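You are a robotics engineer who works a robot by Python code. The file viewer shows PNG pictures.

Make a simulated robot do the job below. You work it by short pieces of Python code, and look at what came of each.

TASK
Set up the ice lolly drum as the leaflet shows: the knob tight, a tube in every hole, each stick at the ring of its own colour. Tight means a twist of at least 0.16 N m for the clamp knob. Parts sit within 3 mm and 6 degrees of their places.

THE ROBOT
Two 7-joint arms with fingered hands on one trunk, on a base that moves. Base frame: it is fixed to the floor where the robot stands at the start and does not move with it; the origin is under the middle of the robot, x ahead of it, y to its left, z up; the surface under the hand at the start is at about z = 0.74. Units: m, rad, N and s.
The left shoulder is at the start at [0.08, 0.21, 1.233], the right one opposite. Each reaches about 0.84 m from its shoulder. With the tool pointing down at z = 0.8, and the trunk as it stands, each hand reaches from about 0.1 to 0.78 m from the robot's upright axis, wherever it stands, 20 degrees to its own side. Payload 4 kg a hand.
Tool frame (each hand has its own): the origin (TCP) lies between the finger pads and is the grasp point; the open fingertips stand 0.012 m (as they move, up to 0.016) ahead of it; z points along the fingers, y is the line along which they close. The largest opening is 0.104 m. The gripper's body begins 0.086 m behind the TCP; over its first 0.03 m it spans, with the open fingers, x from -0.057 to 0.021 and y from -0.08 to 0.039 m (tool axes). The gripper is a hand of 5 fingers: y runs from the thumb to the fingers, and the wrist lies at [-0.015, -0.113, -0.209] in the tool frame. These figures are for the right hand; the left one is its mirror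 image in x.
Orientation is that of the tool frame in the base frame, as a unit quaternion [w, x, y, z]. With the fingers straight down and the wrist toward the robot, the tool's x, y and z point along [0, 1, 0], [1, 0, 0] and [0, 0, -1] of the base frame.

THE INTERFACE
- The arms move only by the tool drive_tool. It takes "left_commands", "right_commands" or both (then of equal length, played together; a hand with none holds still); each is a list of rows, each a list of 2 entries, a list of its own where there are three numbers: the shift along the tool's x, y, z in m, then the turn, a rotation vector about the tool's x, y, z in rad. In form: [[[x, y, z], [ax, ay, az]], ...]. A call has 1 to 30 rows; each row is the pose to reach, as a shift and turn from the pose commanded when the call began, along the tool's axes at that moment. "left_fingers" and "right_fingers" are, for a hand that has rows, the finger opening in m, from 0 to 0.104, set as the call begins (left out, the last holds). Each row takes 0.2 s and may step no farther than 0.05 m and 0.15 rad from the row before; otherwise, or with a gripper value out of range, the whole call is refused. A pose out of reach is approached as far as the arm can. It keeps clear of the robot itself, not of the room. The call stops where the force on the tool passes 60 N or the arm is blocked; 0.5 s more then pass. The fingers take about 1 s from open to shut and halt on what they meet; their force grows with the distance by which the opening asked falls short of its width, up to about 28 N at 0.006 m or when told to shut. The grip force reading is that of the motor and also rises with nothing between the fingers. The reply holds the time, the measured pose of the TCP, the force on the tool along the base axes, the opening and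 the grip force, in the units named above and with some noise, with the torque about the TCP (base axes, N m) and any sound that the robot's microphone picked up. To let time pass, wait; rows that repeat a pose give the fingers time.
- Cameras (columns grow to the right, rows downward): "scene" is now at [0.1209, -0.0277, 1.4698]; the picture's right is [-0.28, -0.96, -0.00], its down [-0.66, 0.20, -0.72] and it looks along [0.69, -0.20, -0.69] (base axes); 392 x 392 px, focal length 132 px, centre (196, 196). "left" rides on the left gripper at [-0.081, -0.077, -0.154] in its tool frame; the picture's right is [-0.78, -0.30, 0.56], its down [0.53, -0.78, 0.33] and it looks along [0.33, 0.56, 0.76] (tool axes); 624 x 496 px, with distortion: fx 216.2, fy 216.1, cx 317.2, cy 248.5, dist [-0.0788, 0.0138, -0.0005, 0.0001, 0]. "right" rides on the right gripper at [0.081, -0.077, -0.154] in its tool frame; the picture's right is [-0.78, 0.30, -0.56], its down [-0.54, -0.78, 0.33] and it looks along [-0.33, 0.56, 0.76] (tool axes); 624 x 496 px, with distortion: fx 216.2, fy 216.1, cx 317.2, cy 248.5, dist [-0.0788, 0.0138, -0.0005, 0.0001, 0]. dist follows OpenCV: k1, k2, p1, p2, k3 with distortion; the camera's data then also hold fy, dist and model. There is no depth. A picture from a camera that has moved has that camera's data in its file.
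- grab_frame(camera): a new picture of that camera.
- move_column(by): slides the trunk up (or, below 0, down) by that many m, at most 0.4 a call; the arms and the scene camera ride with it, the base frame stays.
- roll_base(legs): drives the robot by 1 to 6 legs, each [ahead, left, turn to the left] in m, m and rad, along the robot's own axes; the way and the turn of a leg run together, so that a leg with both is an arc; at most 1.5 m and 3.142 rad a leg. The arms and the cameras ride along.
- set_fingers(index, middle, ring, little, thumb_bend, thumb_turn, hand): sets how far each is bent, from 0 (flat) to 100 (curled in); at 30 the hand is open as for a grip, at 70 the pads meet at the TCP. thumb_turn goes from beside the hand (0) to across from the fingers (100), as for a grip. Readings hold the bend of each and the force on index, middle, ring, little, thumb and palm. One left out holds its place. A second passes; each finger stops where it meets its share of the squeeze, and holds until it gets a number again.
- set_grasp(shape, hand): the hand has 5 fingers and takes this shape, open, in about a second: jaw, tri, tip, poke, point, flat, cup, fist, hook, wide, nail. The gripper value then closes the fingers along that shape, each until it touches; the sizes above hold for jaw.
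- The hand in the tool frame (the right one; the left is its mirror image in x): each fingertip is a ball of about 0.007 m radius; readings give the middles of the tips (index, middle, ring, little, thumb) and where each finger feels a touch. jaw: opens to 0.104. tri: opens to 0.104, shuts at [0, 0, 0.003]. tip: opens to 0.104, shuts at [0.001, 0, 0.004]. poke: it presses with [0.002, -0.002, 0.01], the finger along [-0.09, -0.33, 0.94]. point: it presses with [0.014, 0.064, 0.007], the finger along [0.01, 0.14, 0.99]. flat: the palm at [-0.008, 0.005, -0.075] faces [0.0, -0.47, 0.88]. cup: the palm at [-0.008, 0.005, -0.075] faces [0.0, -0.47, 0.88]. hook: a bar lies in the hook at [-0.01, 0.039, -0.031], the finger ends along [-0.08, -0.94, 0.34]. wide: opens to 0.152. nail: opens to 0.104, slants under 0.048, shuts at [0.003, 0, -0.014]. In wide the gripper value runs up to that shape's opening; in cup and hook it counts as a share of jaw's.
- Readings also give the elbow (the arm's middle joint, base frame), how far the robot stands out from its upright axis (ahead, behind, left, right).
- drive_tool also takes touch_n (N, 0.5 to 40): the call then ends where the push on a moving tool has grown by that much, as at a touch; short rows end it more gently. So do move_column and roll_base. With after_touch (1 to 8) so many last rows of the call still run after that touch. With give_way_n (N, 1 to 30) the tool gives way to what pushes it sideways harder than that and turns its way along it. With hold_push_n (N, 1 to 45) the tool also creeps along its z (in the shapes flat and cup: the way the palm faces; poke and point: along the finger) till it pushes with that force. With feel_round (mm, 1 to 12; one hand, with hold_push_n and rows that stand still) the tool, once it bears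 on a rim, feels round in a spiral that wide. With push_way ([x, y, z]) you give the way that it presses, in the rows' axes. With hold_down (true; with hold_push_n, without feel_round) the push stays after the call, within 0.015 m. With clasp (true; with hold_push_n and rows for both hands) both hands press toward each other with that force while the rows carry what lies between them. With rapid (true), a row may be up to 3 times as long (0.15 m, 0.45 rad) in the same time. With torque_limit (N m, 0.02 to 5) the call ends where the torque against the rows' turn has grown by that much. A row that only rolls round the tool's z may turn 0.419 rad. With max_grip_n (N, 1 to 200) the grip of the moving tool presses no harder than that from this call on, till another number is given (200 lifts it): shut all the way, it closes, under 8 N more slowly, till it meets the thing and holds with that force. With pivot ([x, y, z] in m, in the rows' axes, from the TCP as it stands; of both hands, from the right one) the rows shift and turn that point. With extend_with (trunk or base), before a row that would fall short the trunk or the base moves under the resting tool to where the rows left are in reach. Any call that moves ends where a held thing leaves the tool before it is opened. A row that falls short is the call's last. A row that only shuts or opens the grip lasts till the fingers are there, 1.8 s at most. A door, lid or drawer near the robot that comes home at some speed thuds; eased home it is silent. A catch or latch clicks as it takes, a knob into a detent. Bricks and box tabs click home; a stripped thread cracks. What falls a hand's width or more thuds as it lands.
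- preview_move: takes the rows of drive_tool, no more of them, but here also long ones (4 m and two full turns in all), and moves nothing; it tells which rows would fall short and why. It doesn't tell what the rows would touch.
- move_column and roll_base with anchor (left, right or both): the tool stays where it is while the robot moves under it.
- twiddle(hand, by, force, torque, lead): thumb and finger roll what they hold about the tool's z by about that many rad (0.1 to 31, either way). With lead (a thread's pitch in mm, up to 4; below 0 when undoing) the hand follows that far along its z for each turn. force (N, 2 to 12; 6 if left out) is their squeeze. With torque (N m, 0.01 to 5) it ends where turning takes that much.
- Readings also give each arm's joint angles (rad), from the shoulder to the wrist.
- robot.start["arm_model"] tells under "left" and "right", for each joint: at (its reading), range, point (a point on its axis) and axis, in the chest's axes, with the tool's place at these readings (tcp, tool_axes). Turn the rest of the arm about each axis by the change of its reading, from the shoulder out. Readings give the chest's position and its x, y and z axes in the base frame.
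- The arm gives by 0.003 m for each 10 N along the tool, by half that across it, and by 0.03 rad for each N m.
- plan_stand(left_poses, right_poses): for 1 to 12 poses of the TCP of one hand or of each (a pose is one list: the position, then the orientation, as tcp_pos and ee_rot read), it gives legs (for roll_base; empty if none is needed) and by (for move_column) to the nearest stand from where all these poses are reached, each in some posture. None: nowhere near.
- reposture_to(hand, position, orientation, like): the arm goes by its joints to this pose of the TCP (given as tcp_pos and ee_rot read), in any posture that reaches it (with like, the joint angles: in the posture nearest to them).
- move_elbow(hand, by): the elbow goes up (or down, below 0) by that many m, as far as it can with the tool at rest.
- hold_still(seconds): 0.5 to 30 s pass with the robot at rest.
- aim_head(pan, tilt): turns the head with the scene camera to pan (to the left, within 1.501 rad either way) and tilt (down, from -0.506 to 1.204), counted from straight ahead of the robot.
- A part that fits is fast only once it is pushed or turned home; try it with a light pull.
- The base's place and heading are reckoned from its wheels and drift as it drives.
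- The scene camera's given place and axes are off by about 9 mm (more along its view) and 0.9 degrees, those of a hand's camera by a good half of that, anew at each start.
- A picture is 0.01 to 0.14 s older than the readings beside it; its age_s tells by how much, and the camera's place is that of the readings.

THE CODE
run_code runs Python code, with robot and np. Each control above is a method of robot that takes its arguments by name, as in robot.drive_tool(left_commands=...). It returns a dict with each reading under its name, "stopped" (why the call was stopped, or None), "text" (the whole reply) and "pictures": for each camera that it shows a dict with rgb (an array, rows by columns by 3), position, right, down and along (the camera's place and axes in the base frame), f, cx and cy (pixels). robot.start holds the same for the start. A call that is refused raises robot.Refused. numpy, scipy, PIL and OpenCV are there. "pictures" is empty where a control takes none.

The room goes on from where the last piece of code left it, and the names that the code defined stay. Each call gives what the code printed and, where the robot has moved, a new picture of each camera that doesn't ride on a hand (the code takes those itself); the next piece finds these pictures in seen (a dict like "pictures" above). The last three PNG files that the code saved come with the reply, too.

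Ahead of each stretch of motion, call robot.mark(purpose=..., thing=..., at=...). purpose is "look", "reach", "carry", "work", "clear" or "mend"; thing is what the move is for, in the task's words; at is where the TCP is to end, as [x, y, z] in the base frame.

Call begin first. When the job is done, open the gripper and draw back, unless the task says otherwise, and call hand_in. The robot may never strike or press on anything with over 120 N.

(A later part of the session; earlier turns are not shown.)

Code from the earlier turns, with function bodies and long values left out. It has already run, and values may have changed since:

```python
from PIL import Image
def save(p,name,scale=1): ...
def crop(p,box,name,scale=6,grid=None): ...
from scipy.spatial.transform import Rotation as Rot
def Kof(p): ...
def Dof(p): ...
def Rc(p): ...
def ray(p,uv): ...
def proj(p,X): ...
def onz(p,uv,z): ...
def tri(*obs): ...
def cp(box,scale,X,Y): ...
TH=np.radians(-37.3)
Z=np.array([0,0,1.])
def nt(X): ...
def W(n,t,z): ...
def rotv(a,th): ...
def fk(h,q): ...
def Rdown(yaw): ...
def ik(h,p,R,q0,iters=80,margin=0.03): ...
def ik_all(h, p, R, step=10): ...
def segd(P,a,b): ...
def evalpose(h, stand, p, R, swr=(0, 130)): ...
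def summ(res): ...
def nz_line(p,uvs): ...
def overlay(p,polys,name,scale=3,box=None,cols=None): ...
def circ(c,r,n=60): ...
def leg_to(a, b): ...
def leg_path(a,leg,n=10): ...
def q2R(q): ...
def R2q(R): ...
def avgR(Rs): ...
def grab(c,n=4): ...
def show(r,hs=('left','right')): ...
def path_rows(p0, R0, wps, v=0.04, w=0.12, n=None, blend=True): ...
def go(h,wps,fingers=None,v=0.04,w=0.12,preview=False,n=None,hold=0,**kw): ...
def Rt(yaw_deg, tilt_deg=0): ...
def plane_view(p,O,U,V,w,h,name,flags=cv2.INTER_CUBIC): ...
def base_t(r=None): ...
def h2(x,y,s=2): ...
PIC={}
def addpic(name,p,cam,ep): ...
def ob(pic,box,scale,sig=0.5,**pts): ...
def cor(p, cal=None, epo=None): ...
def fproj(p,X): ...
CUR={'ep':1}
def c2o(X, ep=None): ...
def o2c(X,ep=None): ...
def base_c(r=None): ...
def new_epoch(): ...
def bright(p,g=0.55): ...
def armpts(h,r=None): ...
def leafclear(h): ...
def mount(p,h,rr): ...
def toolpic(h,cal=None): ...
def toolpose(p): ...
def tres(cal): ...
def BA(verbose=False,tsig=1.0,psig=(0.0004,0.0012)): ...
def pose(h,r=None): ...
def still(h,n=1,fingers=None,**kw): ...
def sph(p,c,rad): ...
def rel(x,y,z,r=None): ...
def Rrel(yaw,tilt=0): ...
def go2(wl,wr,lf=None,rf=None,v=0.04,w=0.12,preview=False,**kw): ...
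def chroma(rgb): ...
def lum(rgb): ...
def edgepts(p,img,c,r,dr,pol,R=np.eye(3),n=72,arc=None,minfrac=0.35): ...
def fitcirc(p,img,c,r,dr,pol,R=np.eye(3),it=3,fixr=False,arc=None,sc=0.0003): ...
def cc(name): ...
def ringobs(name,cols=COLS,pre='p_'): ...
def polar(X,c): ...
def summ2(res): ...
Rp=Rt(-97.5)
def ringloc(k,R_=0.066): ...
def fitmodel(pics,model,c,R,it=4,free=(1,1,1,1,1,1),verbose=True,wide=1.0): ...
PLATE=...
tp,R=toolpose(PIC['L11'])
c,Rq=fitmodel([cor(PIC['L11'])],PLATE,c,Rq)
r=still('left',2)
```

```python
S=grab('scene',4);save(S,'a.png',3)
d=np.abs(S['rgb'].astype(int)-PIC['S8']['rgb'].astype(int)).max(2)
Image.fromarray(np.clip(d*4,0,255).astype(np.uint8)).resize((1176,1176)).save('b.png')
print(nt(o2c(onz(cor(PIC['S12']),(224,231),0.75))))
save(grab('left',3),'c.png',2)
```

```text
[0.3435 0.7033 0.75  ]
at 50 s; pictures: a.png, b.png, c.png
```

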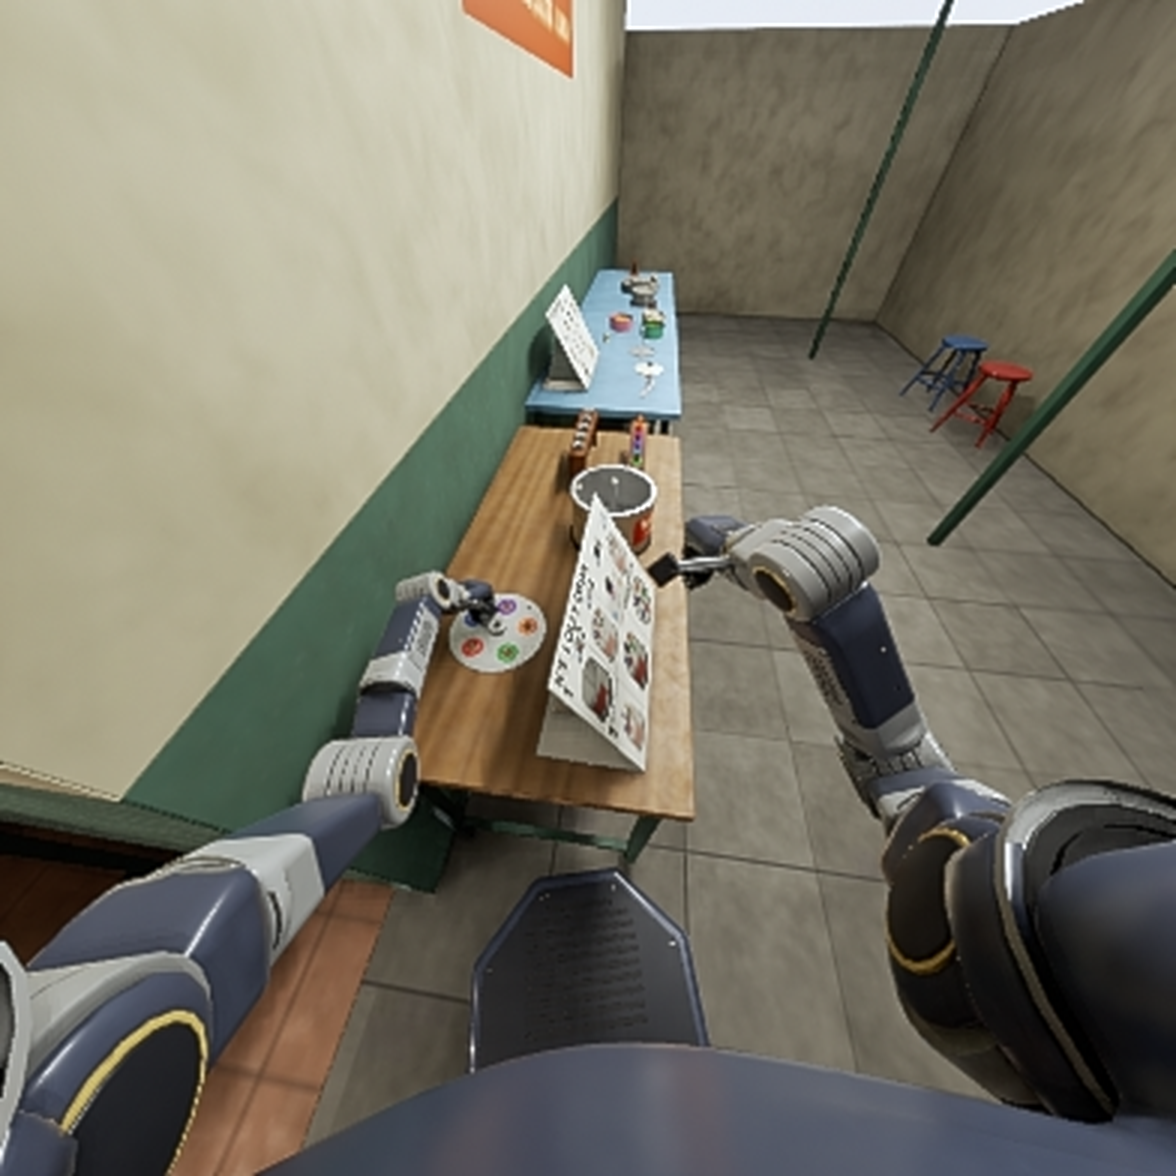

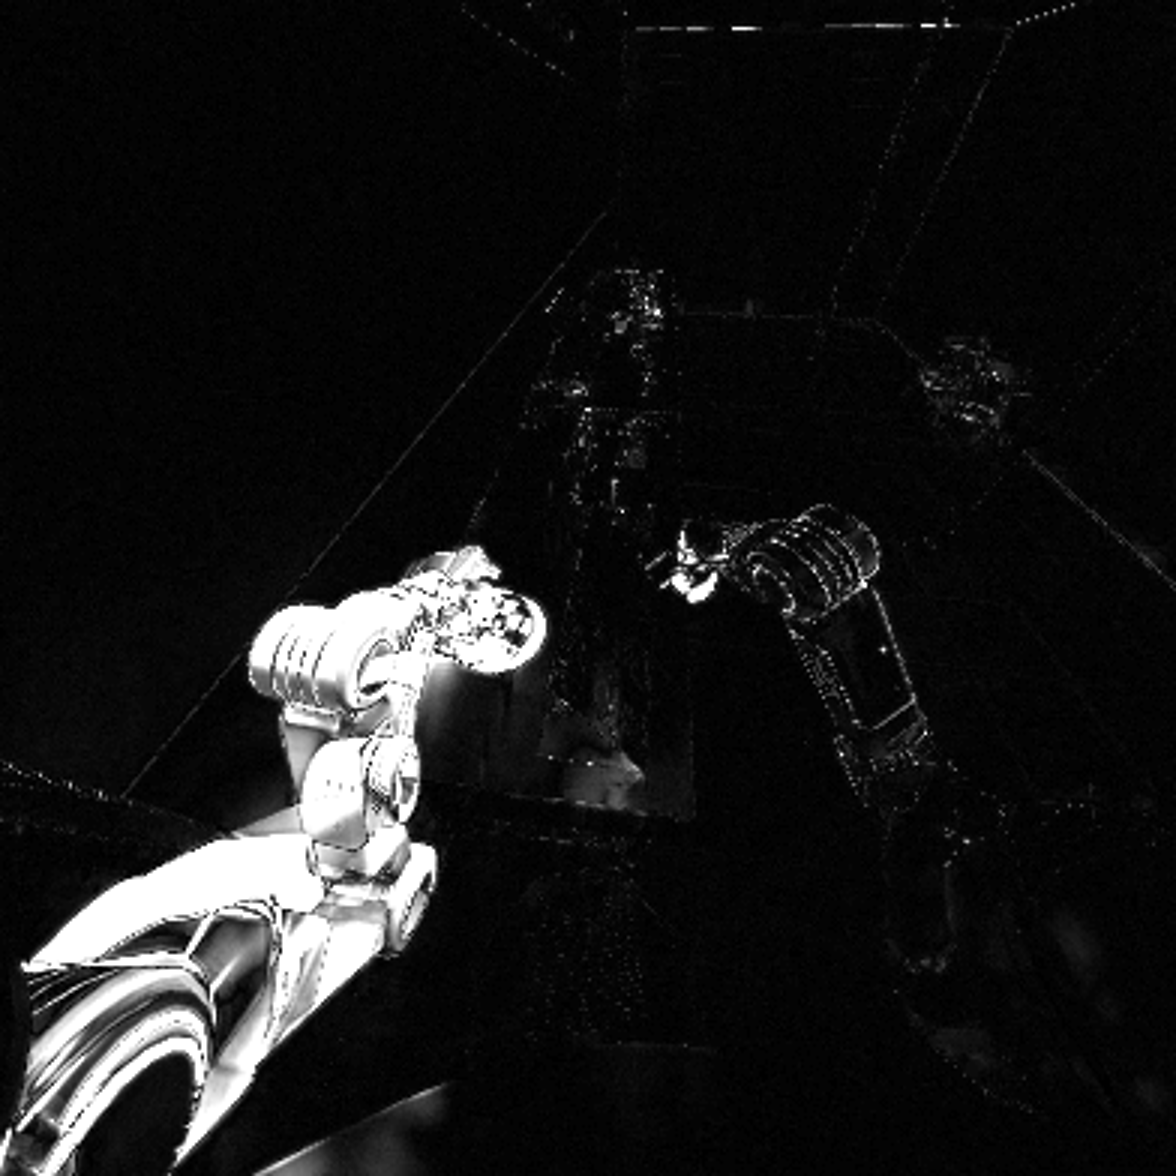

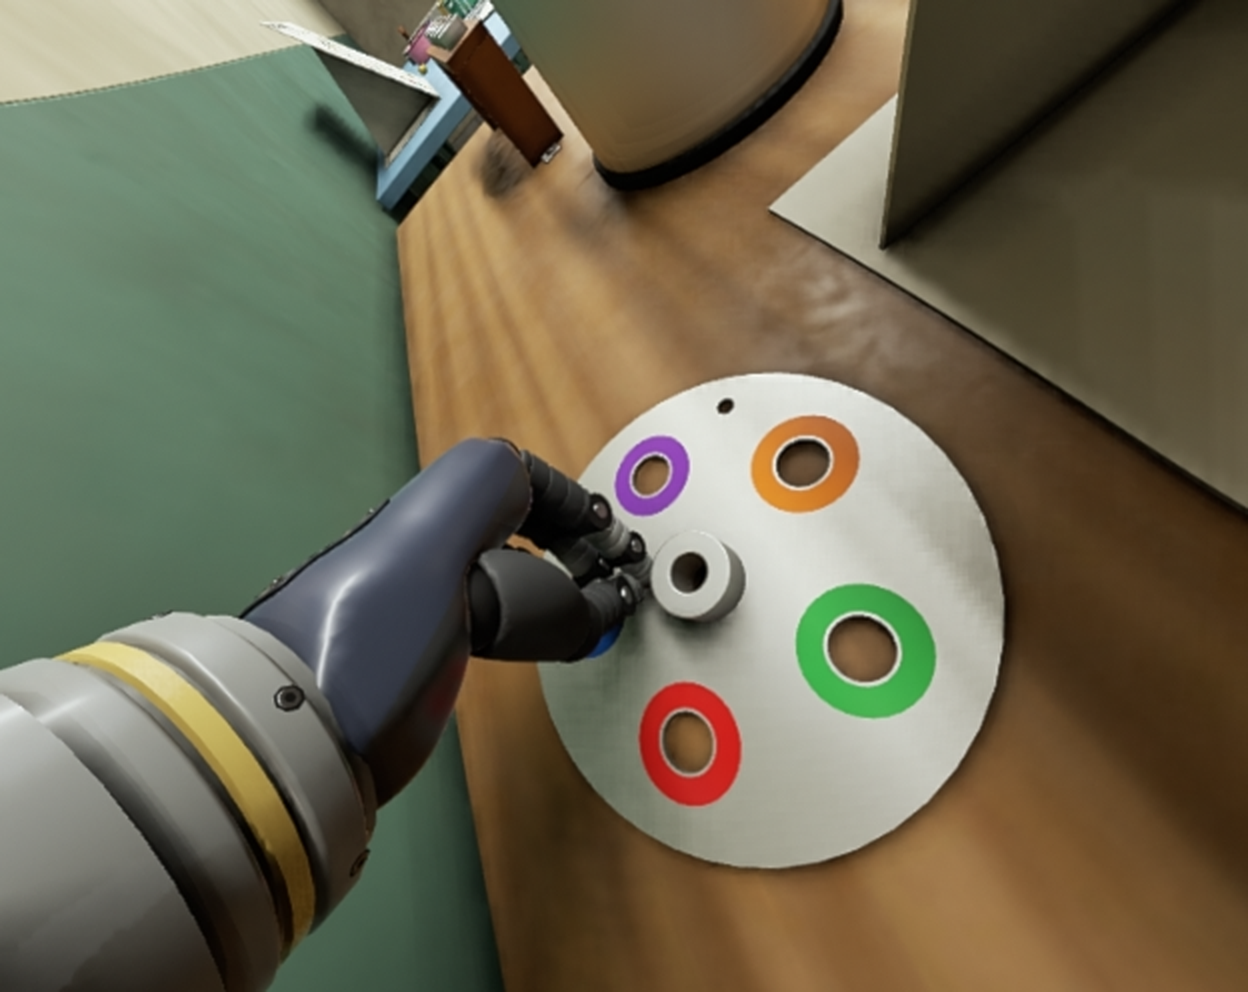

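```python
Rn=grab('right',3)
d=np.abs(Rn['rgb'].astype(int)-PIC['R8']['rgb'].astype(int)).max(2)
Image.fromarray(np.clip(d*4,0,255).astype(np.uint8)).resize((1248,992)).save('b.png')
grid=[np.array([c2o(W(n,t,0)) for t in np.arange(-0.5,2,0.02)]) for n in [-0.9,-0.6,-0.3,0,0.3,0.6]]+[np.array([c2o(W(n,t,0)) for n in np.arange(-1.2,0.9,0.02)]) for t in [0,0.35,0.7,1.05]]
overlay(cor(Rn),grid,'a.png',2);overlay(cor(S),grid,'c.png',3)
```

```text
at 53 s; pictures: b.png, a.png, c.png
```

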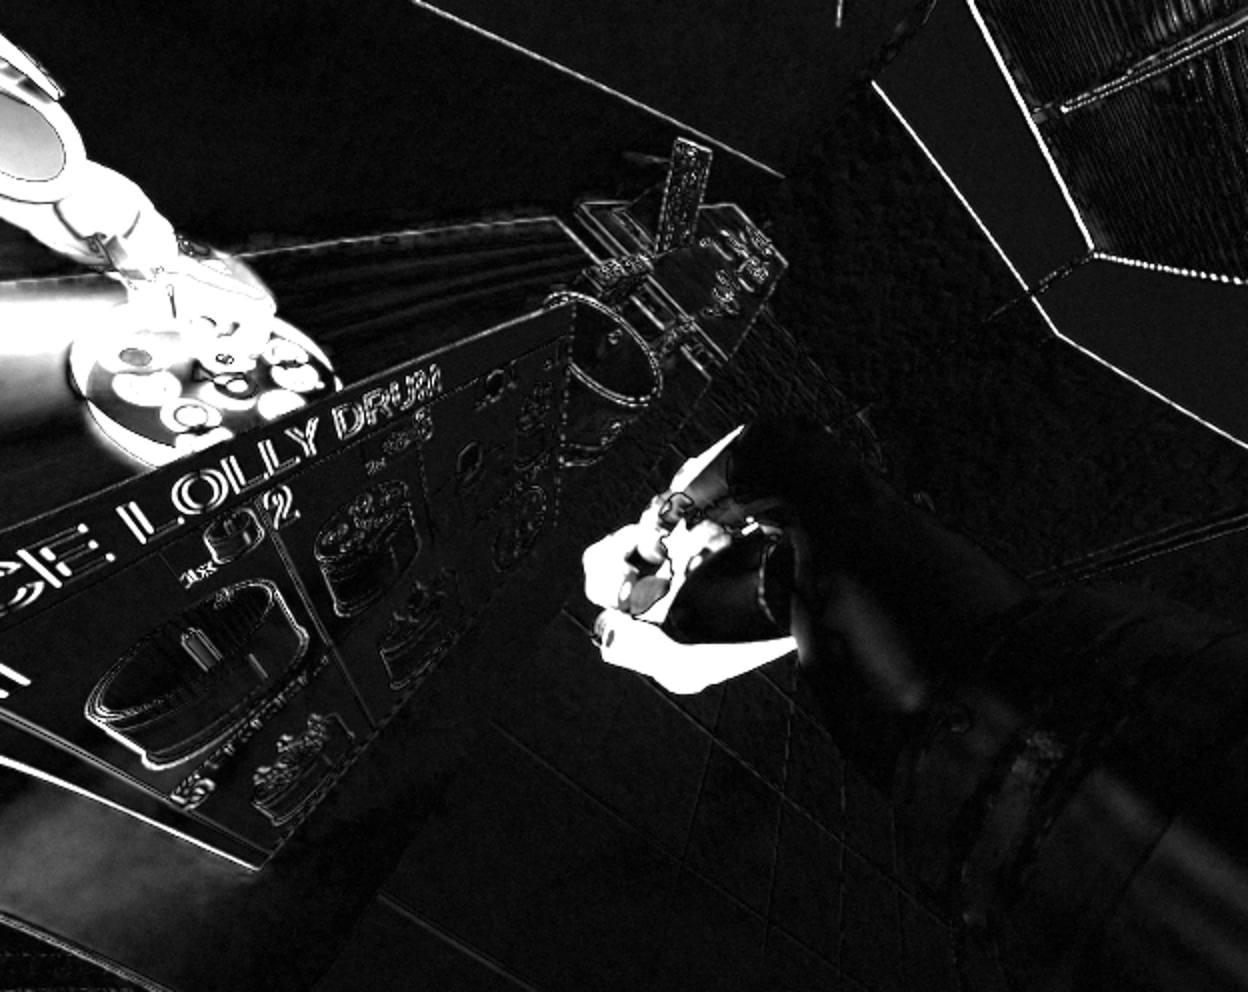

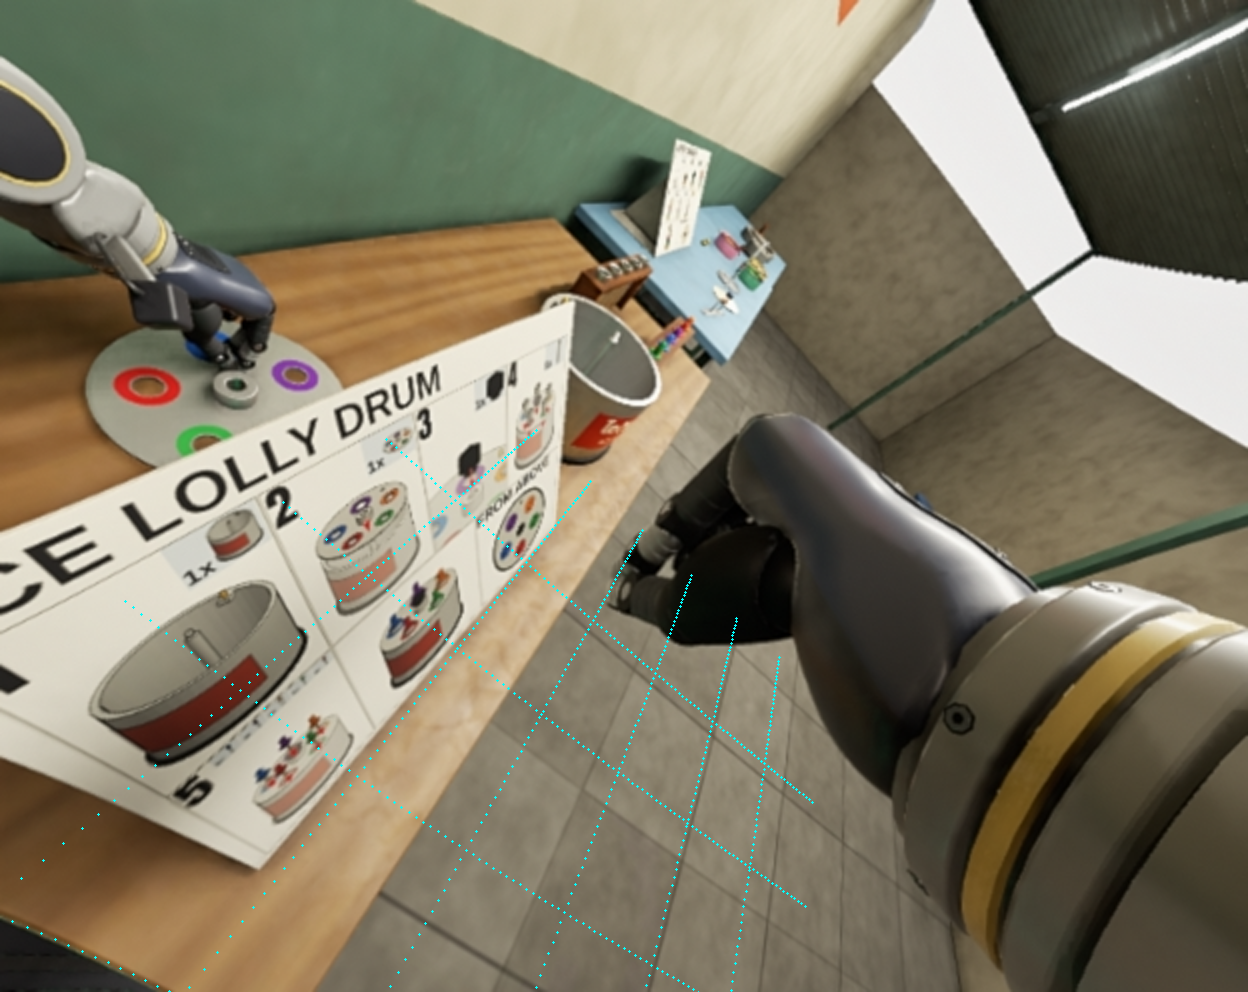

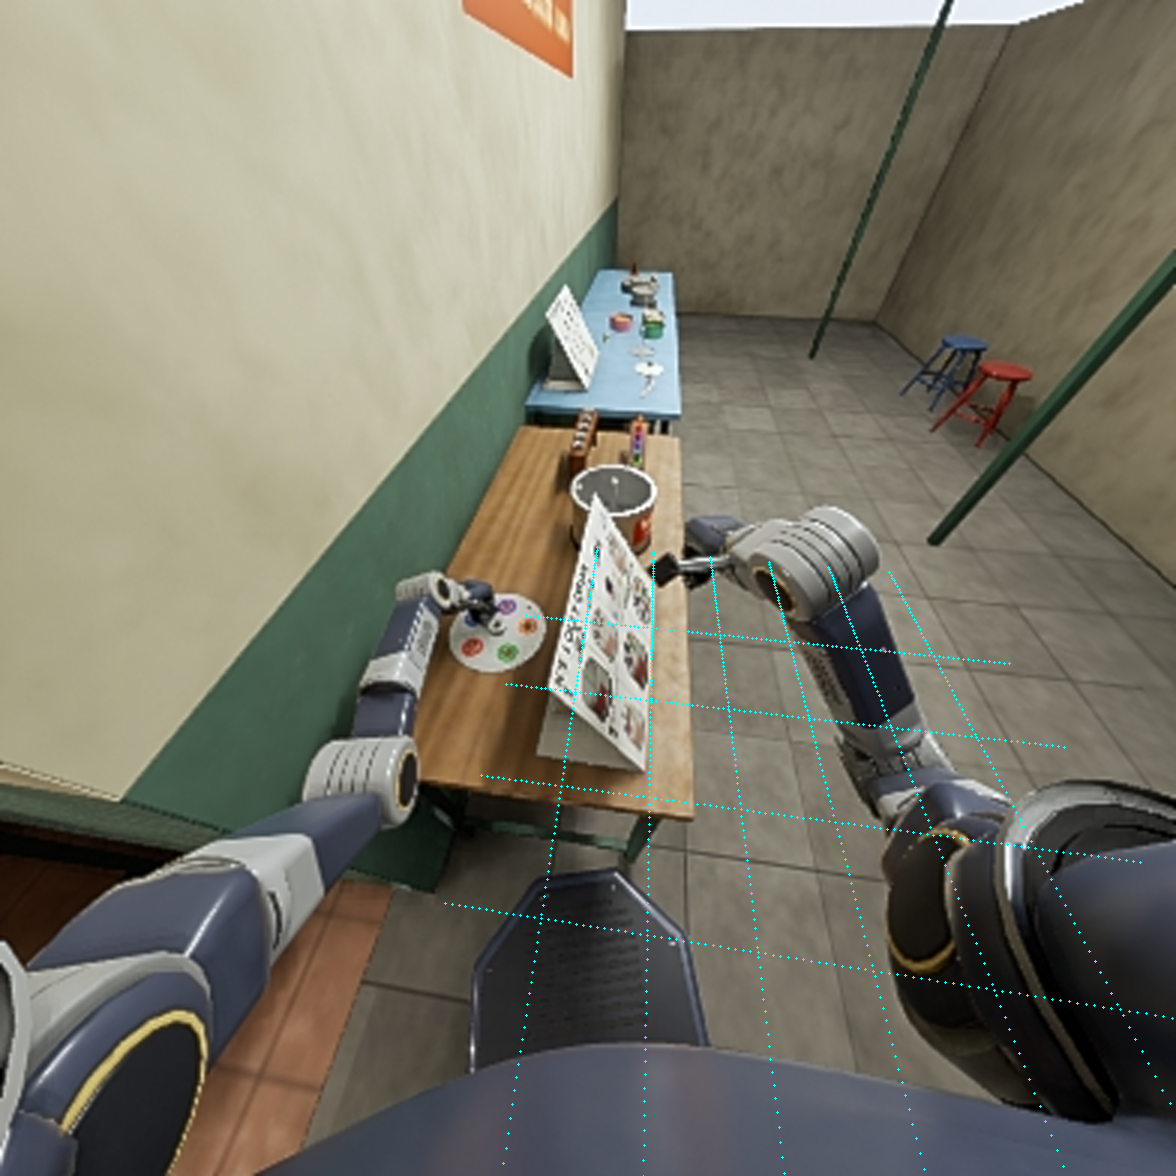

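```python
addpic('L13',grab('left',1),'left',CUR['ep']);p=cor(PIC['L13']);tp,R=toolpose(PIC['L13'])
hc=onz(p,h2(688,571),0.7593);ph=onz(p,h2(725,405),0.7413);a=np.arctan2(*(ph-hc)[[1,0]])
c,Rq=fitmodel([p],PLATE,np.r_[hc[:2],0.7413],rotv(Z,a));print(nt(tp),nt(c),'plate in tool',(c-tp)@R,Rq[:,2],np.degrees(np.arctan2(Rq[1,0],Rq[0,0])-TH))
plate_c,plate_R=c,Rq
crop(PIC['L13'],(260,220,400,360),'a.png',7,10)
```

```text
fit n 361 inl 336 med mm 0.051 dr [ 0.04  0.31  0.19 -0.25  0.06  0.12  0.13]
[0.7534 0.5833 0.7576] [0.723  0.5954 0.742 ] plate in tool [-0.0317 -0.0079  0.0158] [ 0.0003 -0.0009  1.    ] -129.71756521549656
at 55 s; pictures: a.png
```

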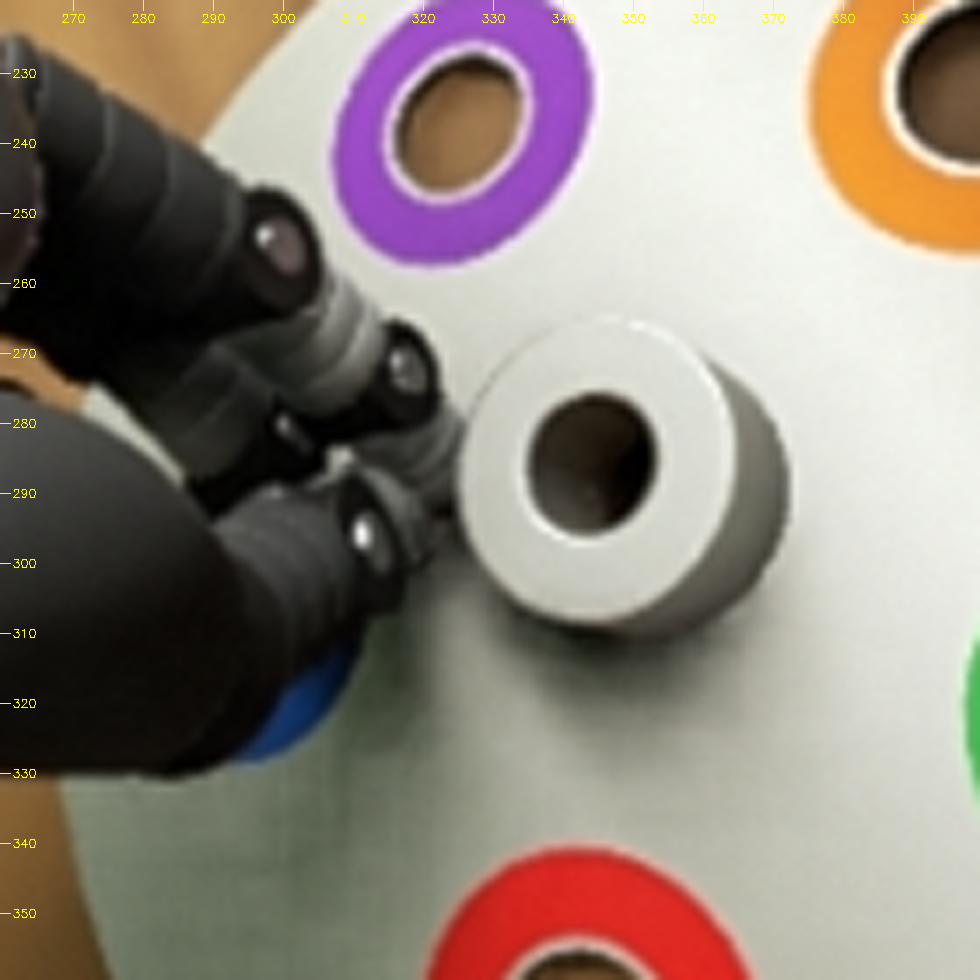

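```python
tg=np.r_[plate_c[:2],0.7565]
robot.mark(purpose='mend',thing='the plate with the rings',at=tg.tolist())
p0,R0l=pose('left');d=R0l.T@(tg-p0);rv=Rot.from_matrix(R0l.T@Rp).as_rotvec()
rows=[[[0,0,-0.002],[0,0,0]],[[0,-0.001,-0.004],[0,0,0]],[[0,-0.003,-0.004],[0,0,0]]]+[[[d[0]*s,-0.003+(d[1]+0.003)*min(1,2*s),-0.004+(d[2]+0.004)*s**2],(rv*s).tolist()] for s in (0.15,0.45,0.75,0.93,1.0)]
r=show(robot.drive_tool(left_commands=rows,left_fingers=0.06,max_grip_n=10),('left',))
addpic('L14',grab('left',1),'left',CUR['ep']);tp,R=toolpose(PIC['L14'])
c,Rq=fitmodel([cor(PIC['L14'])],PLATE,plate_c,plate_R);print(nt(tp),nt(c),'plate in tool',(c-tp)@R,(R.T@Rq)[:,2]);print(r['left_fingertips'])
crop(PIC['L14'],(260,220,400,360),'a.png',7,10)
```

```text
t 55.9 stopped stopped in row 2 (right hand): the held thing left the tool; the commanded pose is now the measured one base [1.0966, 0.6843, -2.001] chest z 1.2323
  left tcp [0.9512 0.0078 0.7576] nt [0.7519 0.5826 0.7576] yaw_t -97.6 z-axis [ 0.001  0.002 -1.   ] F [-0.6, 0.1, 0.0] M [-0.04, -0.01, 0.0] w 0.0314 g 0.0
     q [0.021, 0.759, -0.056, 0.635, 0.323, -0.792, -0.471] elbow nt [0.726 0.989 1.003] ff [0.1, 0.0, 0.1, 0.0, 0.0, 0.0]
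  * left joints allow a turn about the tool's z of : [0.524, -1.222]
  * stopped in row 2 (right hand) : the held thing left the tool; the commanded pose is now the measured one
fit n 356 inl 344 med mm 0.061 dr [0.05 0.31 0.18 0.07 0.02 0.12 0.13]
[0.7532 0.583  0.7574] [0.7229 0.5954 0.7419] plate in tool [-0.0316 -0.0083  0.0157] [-0.0018 -0.0014 -1.    ]
[[-0.0093, 0.03, 0.005], [0.0103, 0.0303, 0.0053], [0.0247, -0.0058, -0.0592], [0.0366, -0.0081, -0.0627], [0.0006, -0.03, 0.0039]]
at 56 s; pictures: scene, a.png
```

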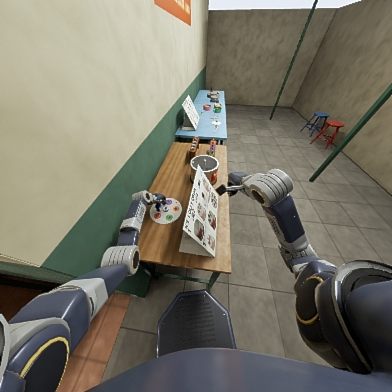

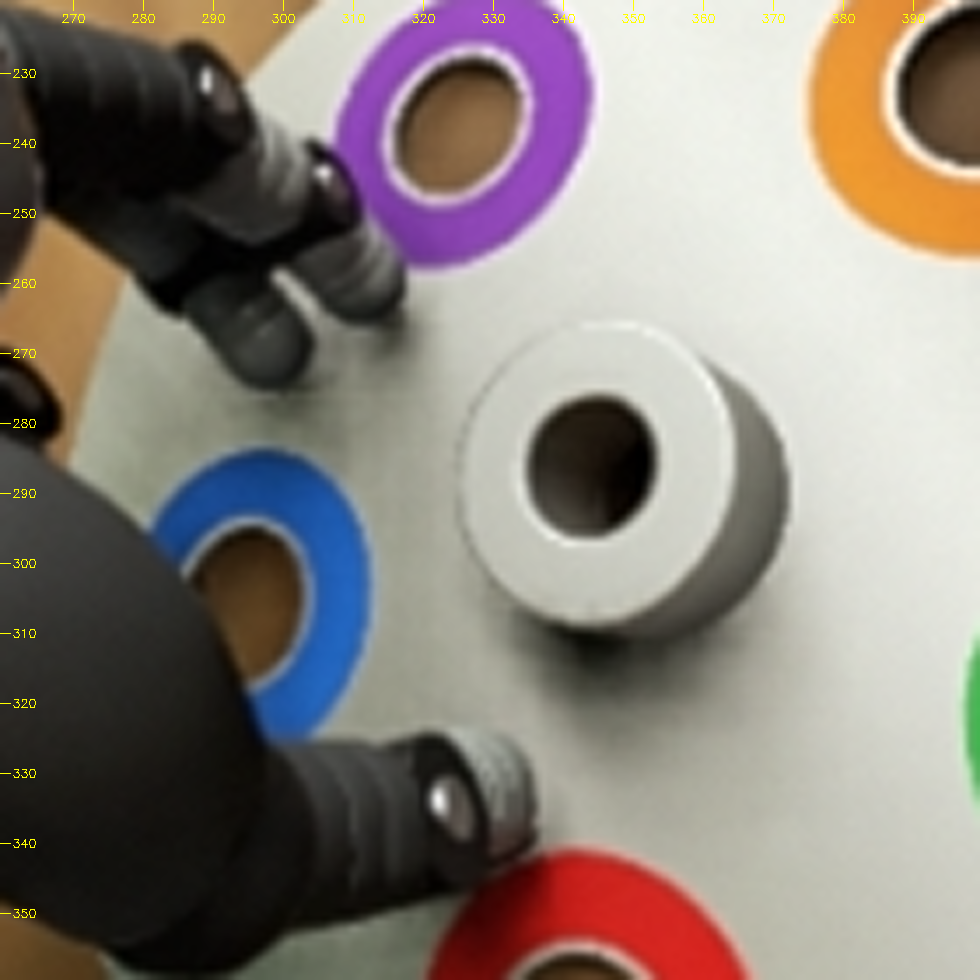

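```python
p0,R0l=pose('left')
r=go('left',[(p0+Rp@[-0.008,-0.006,-0.002],Rp),(tg,Rp)],v=0.012,fingers=0.06)
addpic('L15',grab('left',1),'left',CUR['ep']);tp,R=toolpose(PIC['L15'])
c,Rq=fitmodel([cor(PIC['L15'])],PLATE,plate_c,plate_R);print(nt(tp),nt(c),'plate in tool',(c-tp)@R,(R.T@Rq)[:,2]);print(r['left_fingertips'])
crop(PIC['L15'],(260,220,400,360),'a.png',7,10)
```

```text
t 60.8 stopped None base [1.0965, 0.6843, -2.001] chest z 1.2323
  left tcp [0.9359 0.0348 0.756 ] nt [0.7234 0.5948 0.756 ] yaw_t -97.6 z-axis [-0.003 -0.001 -1.   ] F [-1.2, 1.6, 2.0] M [-0.09, 0.04, -0.03] w 0.0612 g 0.1
     q [-0.026, 0.674, -0.07, 0.766, 0.271, -0.822, -0.375] elbow nt [0.712 1.004 0.988] ff [0.0, 1.8, 0.0, 0.1, 0.1, 0.1]
  * left_touch : [None, [0.0122, 0.0368, 0.0112], None, None, None]
  * left joints allow a turn about the tool's z of : [0.698, -1.396]
fit n 308 inl 279 med mm 0.082 dr [0.04 0.34 0.11 0.13 0.07 0.02 0.09]
[0.7236 0.5956 0.7567] [0.7236 0.5946 0.7416] plate in tool [0.0002 0.001  0.0151] [-0.0009 -0.     -1.    ]
[[-0.009, 0.0369, 0.0042], [0.0085, 0.0362, 0.0039], [0.0251, -0.007, -0.0566], [0.0367, -0.0078, -0.0621], [-0.0002, -0.038, 0.0029]]
at 61 s; pictures: scene, a.png
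```

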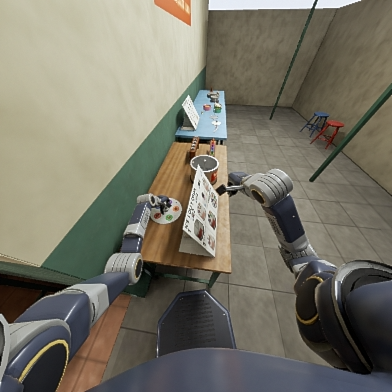

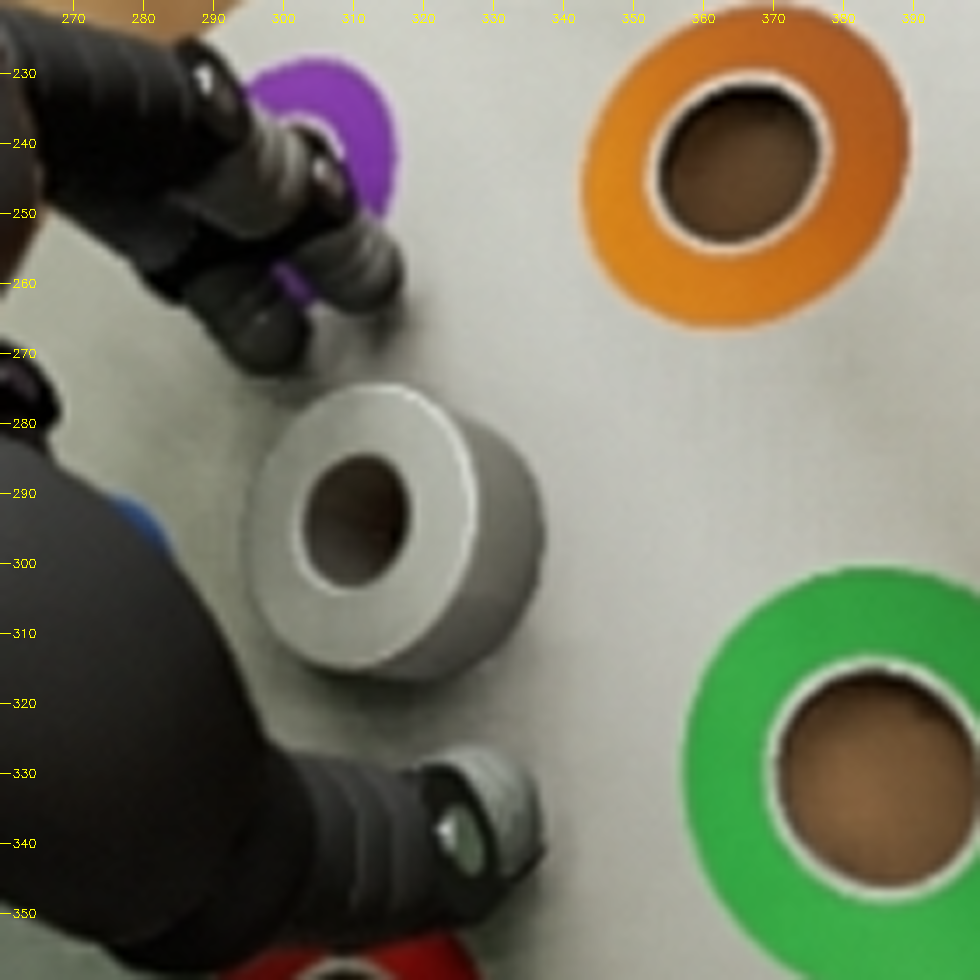

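```python
r=show(robot.drive_tool(left_commands=[[[-0.0012,0.0005,-0.003],[0,0,0]]]*7,left_fingers=0.030,max_grip_n=10),('left',));print(r['left_fingertips'],r['left_bend'])
addpic('L16',grab('left',1),'left',CUR['ep']);tp,R=toolpose(PIC['L16'])
c,Rq=fitmodel([cor(PIC['L16'])],PLATE,c,Rq);print(nt(tp),nt(c),'plate in tool',(c-tp)@R,(R.T@Rq)[:,2])
crop(PIC['L16'],(260,220,400,360),'a.png',7,10)
```

```text
t 65.0 stopped None base [1.0965, 0.6843, -2.001] chest z 1.2323
  left tcp [0.9365 0.0367 0.7594] nt [0.7227 0.5967 0.7594] yaw_t -97.6 z-axis [-0.002  0.001 -1.   ] F [-0.1, 0.6, 0.9] M [0.04, 0.0, 0.01] w 0.0282 g 1.8
     q [-0.026, 0.674, -0.07, 0.778, 0.267, -0.833, -0.368] elbow nt [0.712 1.004 0.988] ff [1.1, 1.2, 0.0, 0.0, 2.4, 0.0]
  * left_mean force : [0.07, 0.55, 0.31]
  * left_touch : [[-0.0069, 0.0158, 0.0041], [0.0077, 0.0151, 0.0028], None, None, [0.0004, -0.019, 0.003]]
  * right_mean force : [-0.08, 0.06, -0.03]
  * left joints allow a turn about the tool's z of : [0.698, -1.396]
[[-0.0091, 0.0197, 0.0039], [0.0085, 0.0195, 0.003], [0.0255, -0.0056, -0.0641], [0.036, -0.0066, -0.0689], [-0.0001, -0.0223, 0.0025]] [60.0, 60.0, 100.0, 100.0, 59.0, 100.0]
fit n 329 inl 296 med mm 0.069 dr [0.01 0.32 0.06 0.3  0.11 0.   0.06]
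[0.7217 0.5954 0.7591] [0.7227 0.5937 0.741 ] plate in tool [0.0013 0.0015 0.0181] [-0.0026 -0.0017 -1.    ]
at 65 s; pictures: scene, a.png
```

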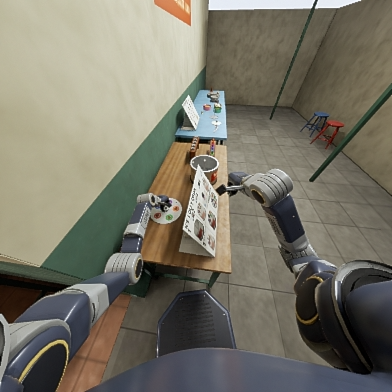

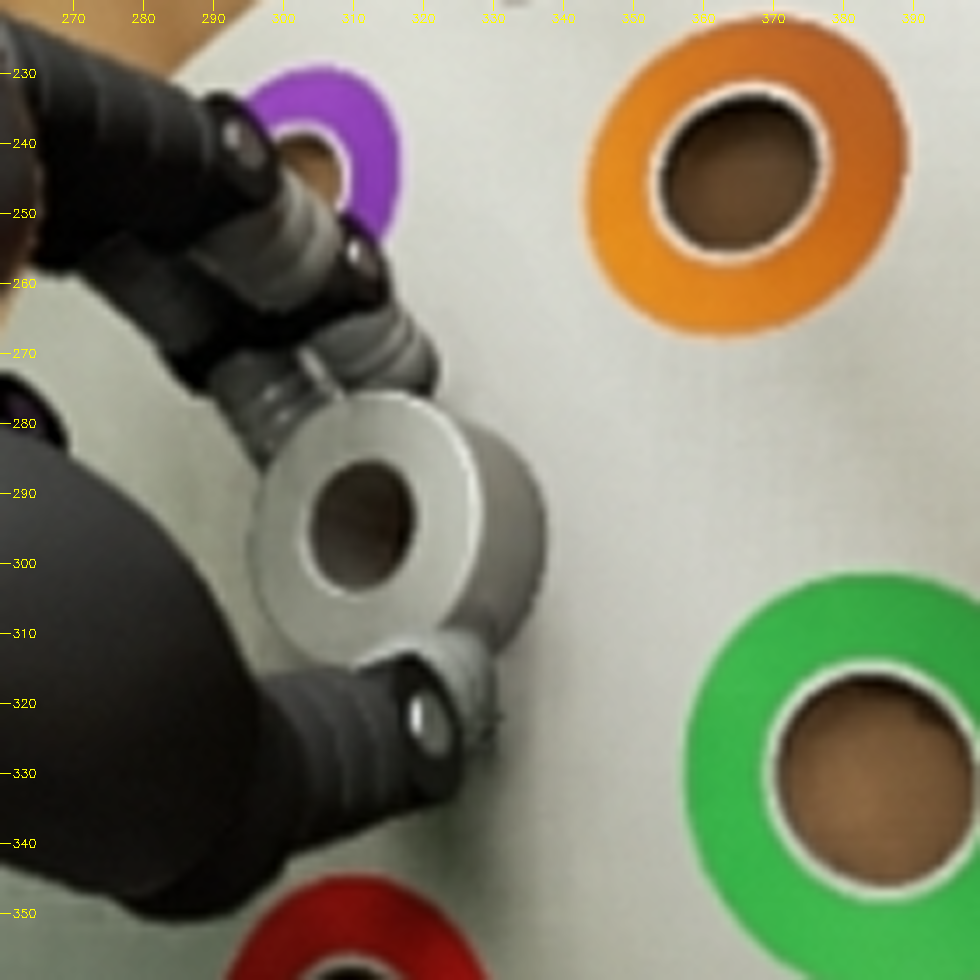

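```python
robot.mark(purpose='carry',thing='the plate with the rings',at=(tg+[0,0,0.012]).tolist())
rows=[[[0,0,0],[0,0,0]]]*3+[[[0,0,-z],[0,0,0]] for z in (0.003,0.007,0.010,0.010,0.010,0.010)]
r=show(robot.drive_tool(left_commands=rows,left_fingers=0.0265,max_grip_n=10),('left',));print(r['left_fingertips'],r['left_bend'])
addpic('L17',grab('left',1),'left',CUR['ep']);tp,R=toolpose(PIC['L17'])
PT=(np.array([0.0013,0.0015,0.0181]),toolpose(PIC['L16'])[1].T@Rq)
def plate_in_tool(p,init,wide=1.5,verbose=False):
    q=toolpic('left');q['rgb']=p['rgb'];c,R=fitmodel([q],PLATE,*init,wide=wide,verbose=verbose)
    print('plate in tool',(c*1e3).round(1),'normal',R[:,2].round(3),'yaw',round(np.degrees(np.arctan2(R[1,0],R[0,0])),1));return c,R
PT=plate_in_tool(PIC['L17'],PT,verbose=True)
crop(PIC['L17'],(260,180,460,380),'a.png',5,10)
```

```text
t 67.8 stopped None base [1.0965, 0.6843, -2.001] chest z 1.2323
  left tcp [0.9345 0.0358 0.7709] nt [0.7217 0.5948 0.7709] yaw_t -97.5 z-axis [-0.003 -0.001 -1.   ] F [-0.8, -1.7, 2.8] M [-0.02, -0.05, 0.01] w 0.0247 g 1.8
     q [-0.026, 0.675, -0.072, 0.813, 0.258, -0.867, -0.354] elbow nt [0.712 1.004 0.988] ff [0.1, 0.9, 0.0, 0.0, 2.7, 0.0]
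  * left_mean force : [-0.33, -0.75, -0.7]
  * left_touch : [None, [0.0041, 0.0162, 0.0106], None, None, [0.0003, -0.0177, 0.0093]]
  * right_mean force : [-0.11, 0.09, 0.3]
  * left joints allow a turn about the tool's z of : [0.698, -1.396]
[[-0.0084, 0.0178, 0.0037], [0.0076, 0.0188, 0.0041], [0.0251, -0.0057, -0.0608], [0.0364, -0.0065, -0.0657], [-0.0012, -0.0176, 0.002]] [62.0, 61.0, 98.0, 99.0, 60.0, 100.0]
fit n 324 inl 282 med mm 0.14 dr [-0.15  0.41 -0.04  0.09 -0.02  0.08 -0.19]
plate in tool [ 1.6  1.4 28.9] normal [-0.017 -0.023 -1.   ] yaw 123.7
at 68 s; pictures: scene, a.png
```

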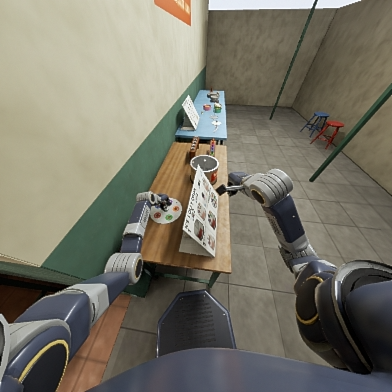

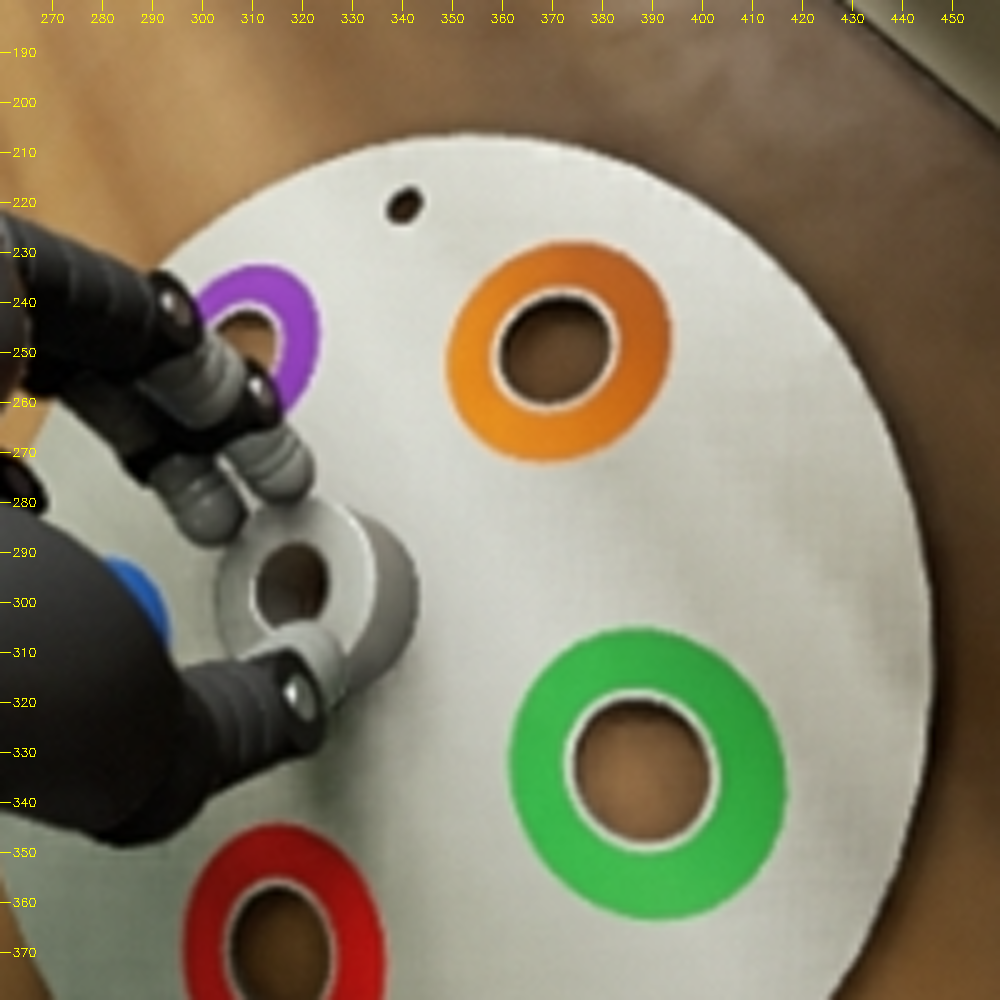

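```python
PT=plate_in_tool(PIC['L17'],PT,verbose=True)
tp,R=toolpose(PIC['L17']);c=tp+R@PT[0];print(nt(c))
robot.mark(purpose='mend',thing='the plate with the rings',at=[c[0],c[1],0.757])
dz=tp[2]-0.7568
rows=[[[0,0,-0.002],[0,0,0]]]*2+[[[0.0006,0.0004,z],[0,0,0]] for z in (0.0,0.4*dz,0.8*dz,dz)]
r=show(robot.drive_tool(left_commands=rows,left_fingers=0.05),('left',))
p=grab('left',1);PT=plate_in_tool(p,(np.array([0.001,0.001,0.0155]),PT[1]));crop(p,(260,220,400,360),'a.png',7,10)
```

```text
fit n 307 inl 298 med mm 0.057 dr [ 0.01  0.32  0.05  0.26  0.1   0.21 -0.11]
plate in tool [ 1.5  1.3 29.5] normal [-0.001  0.    -1.   ] yaw 123.5
[0.7221 0.5928 0.7407]
t 69.9 stopped None base [1.0966, 0.6843, -2.001] chest z 1.2323
  left tcp [0.936  0.0348 0.7565] nt [0.7235 0.5949 0.7565] yaw_t -97.5 z-axis [-0.002  0.001 -1.   ] F [0.3, 0.4, 1.1] M [0.03, -0.03, -0.02] w 0.05 g 0.0
     q [-0.026, 0.681, -0.07, 0.756, 0.271, -0.82, -0.375] elbow nt [0.711 1.004 0.987] ff [0.1, 0.4, 0.1, 0.1, 1.4, 0.1]
  * left_touch : [None, [0.0131, 0.031, 0.0123], None, None, [-0.0039, -0.0371, 0.0117]]
  * left joints allow a turn about the tool's z of : [0.698, -1.396]
plate in tool [ 0.1  1.5 14.9] normal [-0.001 -0.001 -1.   ] yaw 123.6
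at 70 s; pictures: scene, a.png
```

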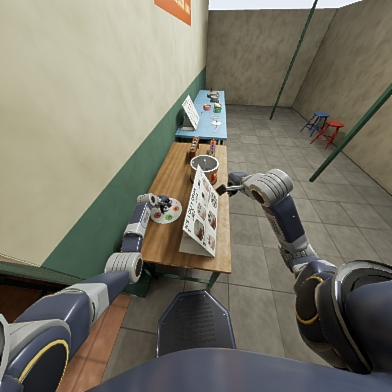

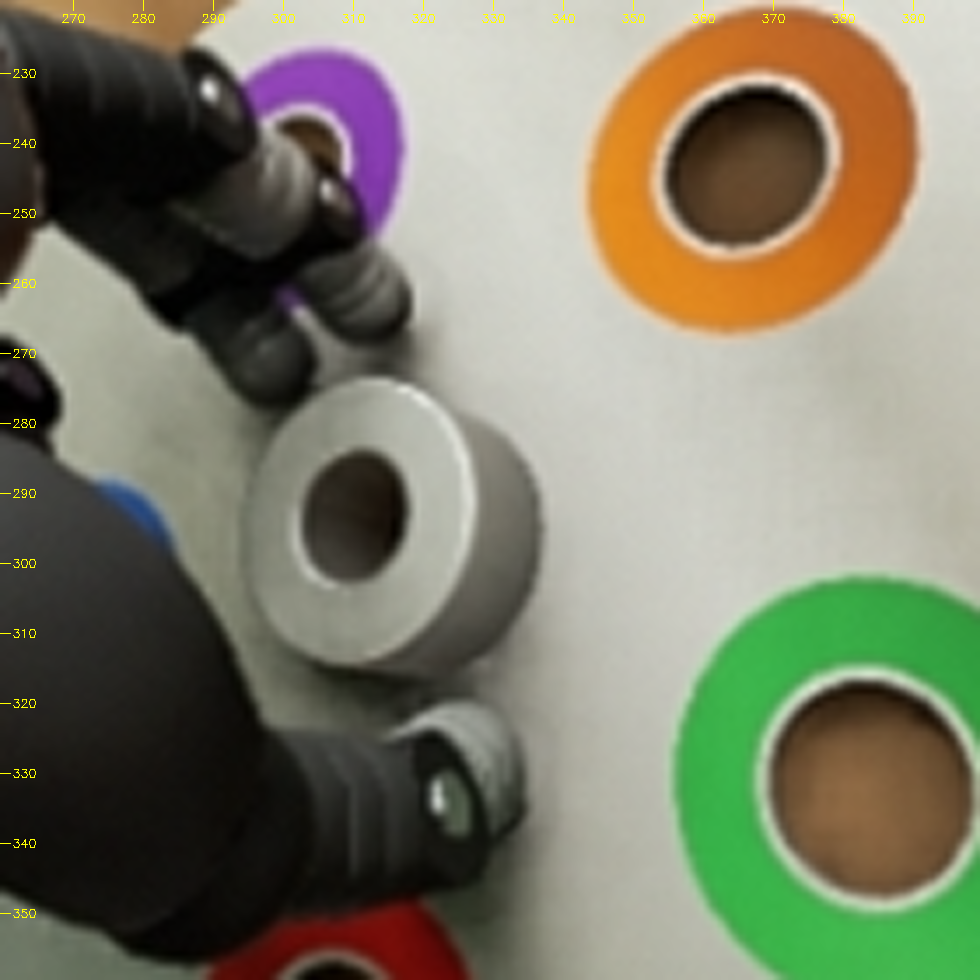

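```python
r=show(robot.drive_tool(left_commands=[[[-0.0006,0.0005,-0.0007],[0,0,0]]]*7,left_fingers=0.023,max_grip_n=18),('left',));print(r['left_fingertips'],r['left_bend'])
p=grab('left',1);PT=plate_in_tool(p,PT);crop(p,(260,220,400,360),'a.png',7,10)
```

```text
t 73.8 stopped None base [1.0966, 0.6843, -2.001] chest z 1.2323
  left tcp [0.9347 0.0343 0.7557] nt [0.7227 0.5937 0.7557] yaw_t -97.5 z-axis [-0.002  0.001 -1.   ] F [-0.7, -0.6, -0.2] M [0.01, 0.0, 0.0] w 0.0303 g 15.8
     q [-0.028, 0.681, -0.07, 0.756, 0.269, -0.819, -0.372] elbow nt [0.711 1.004 0.987] ff [6.3, 6.0, 0.0, 0.0, 12.0, 0.0]
  * left_mean force : [0.21, -0.11, 0.75]
  * left_touch : [[-0.0071, 0.0178, 0.0028], [0.0075, 0.0167, 0.003], None, None, [0.0, -0.0165, 0.002]]
  * right_mean force : [0.0, 0.23, -0.07]
  * left joints allow a turn about the tool's z of : [0.698, -1.396]
[[-0.0085, 0.019, 0.0024], [0.0088, 0.0219, 0.003], [0.0253, -0.0061, -0.0636], [0.0359, -0.0079, -0.0693], [0.0006, -0.021, 0.0015]] [60.0, 59.0, 100.0, 100.0, 58.0, 100.0]
plate in tool [ 1.1  3.2 14.7] normal [-0.002 -0.002 -1.   ] yaw 123.7
at 74 s; pictures: scene, a.png
```

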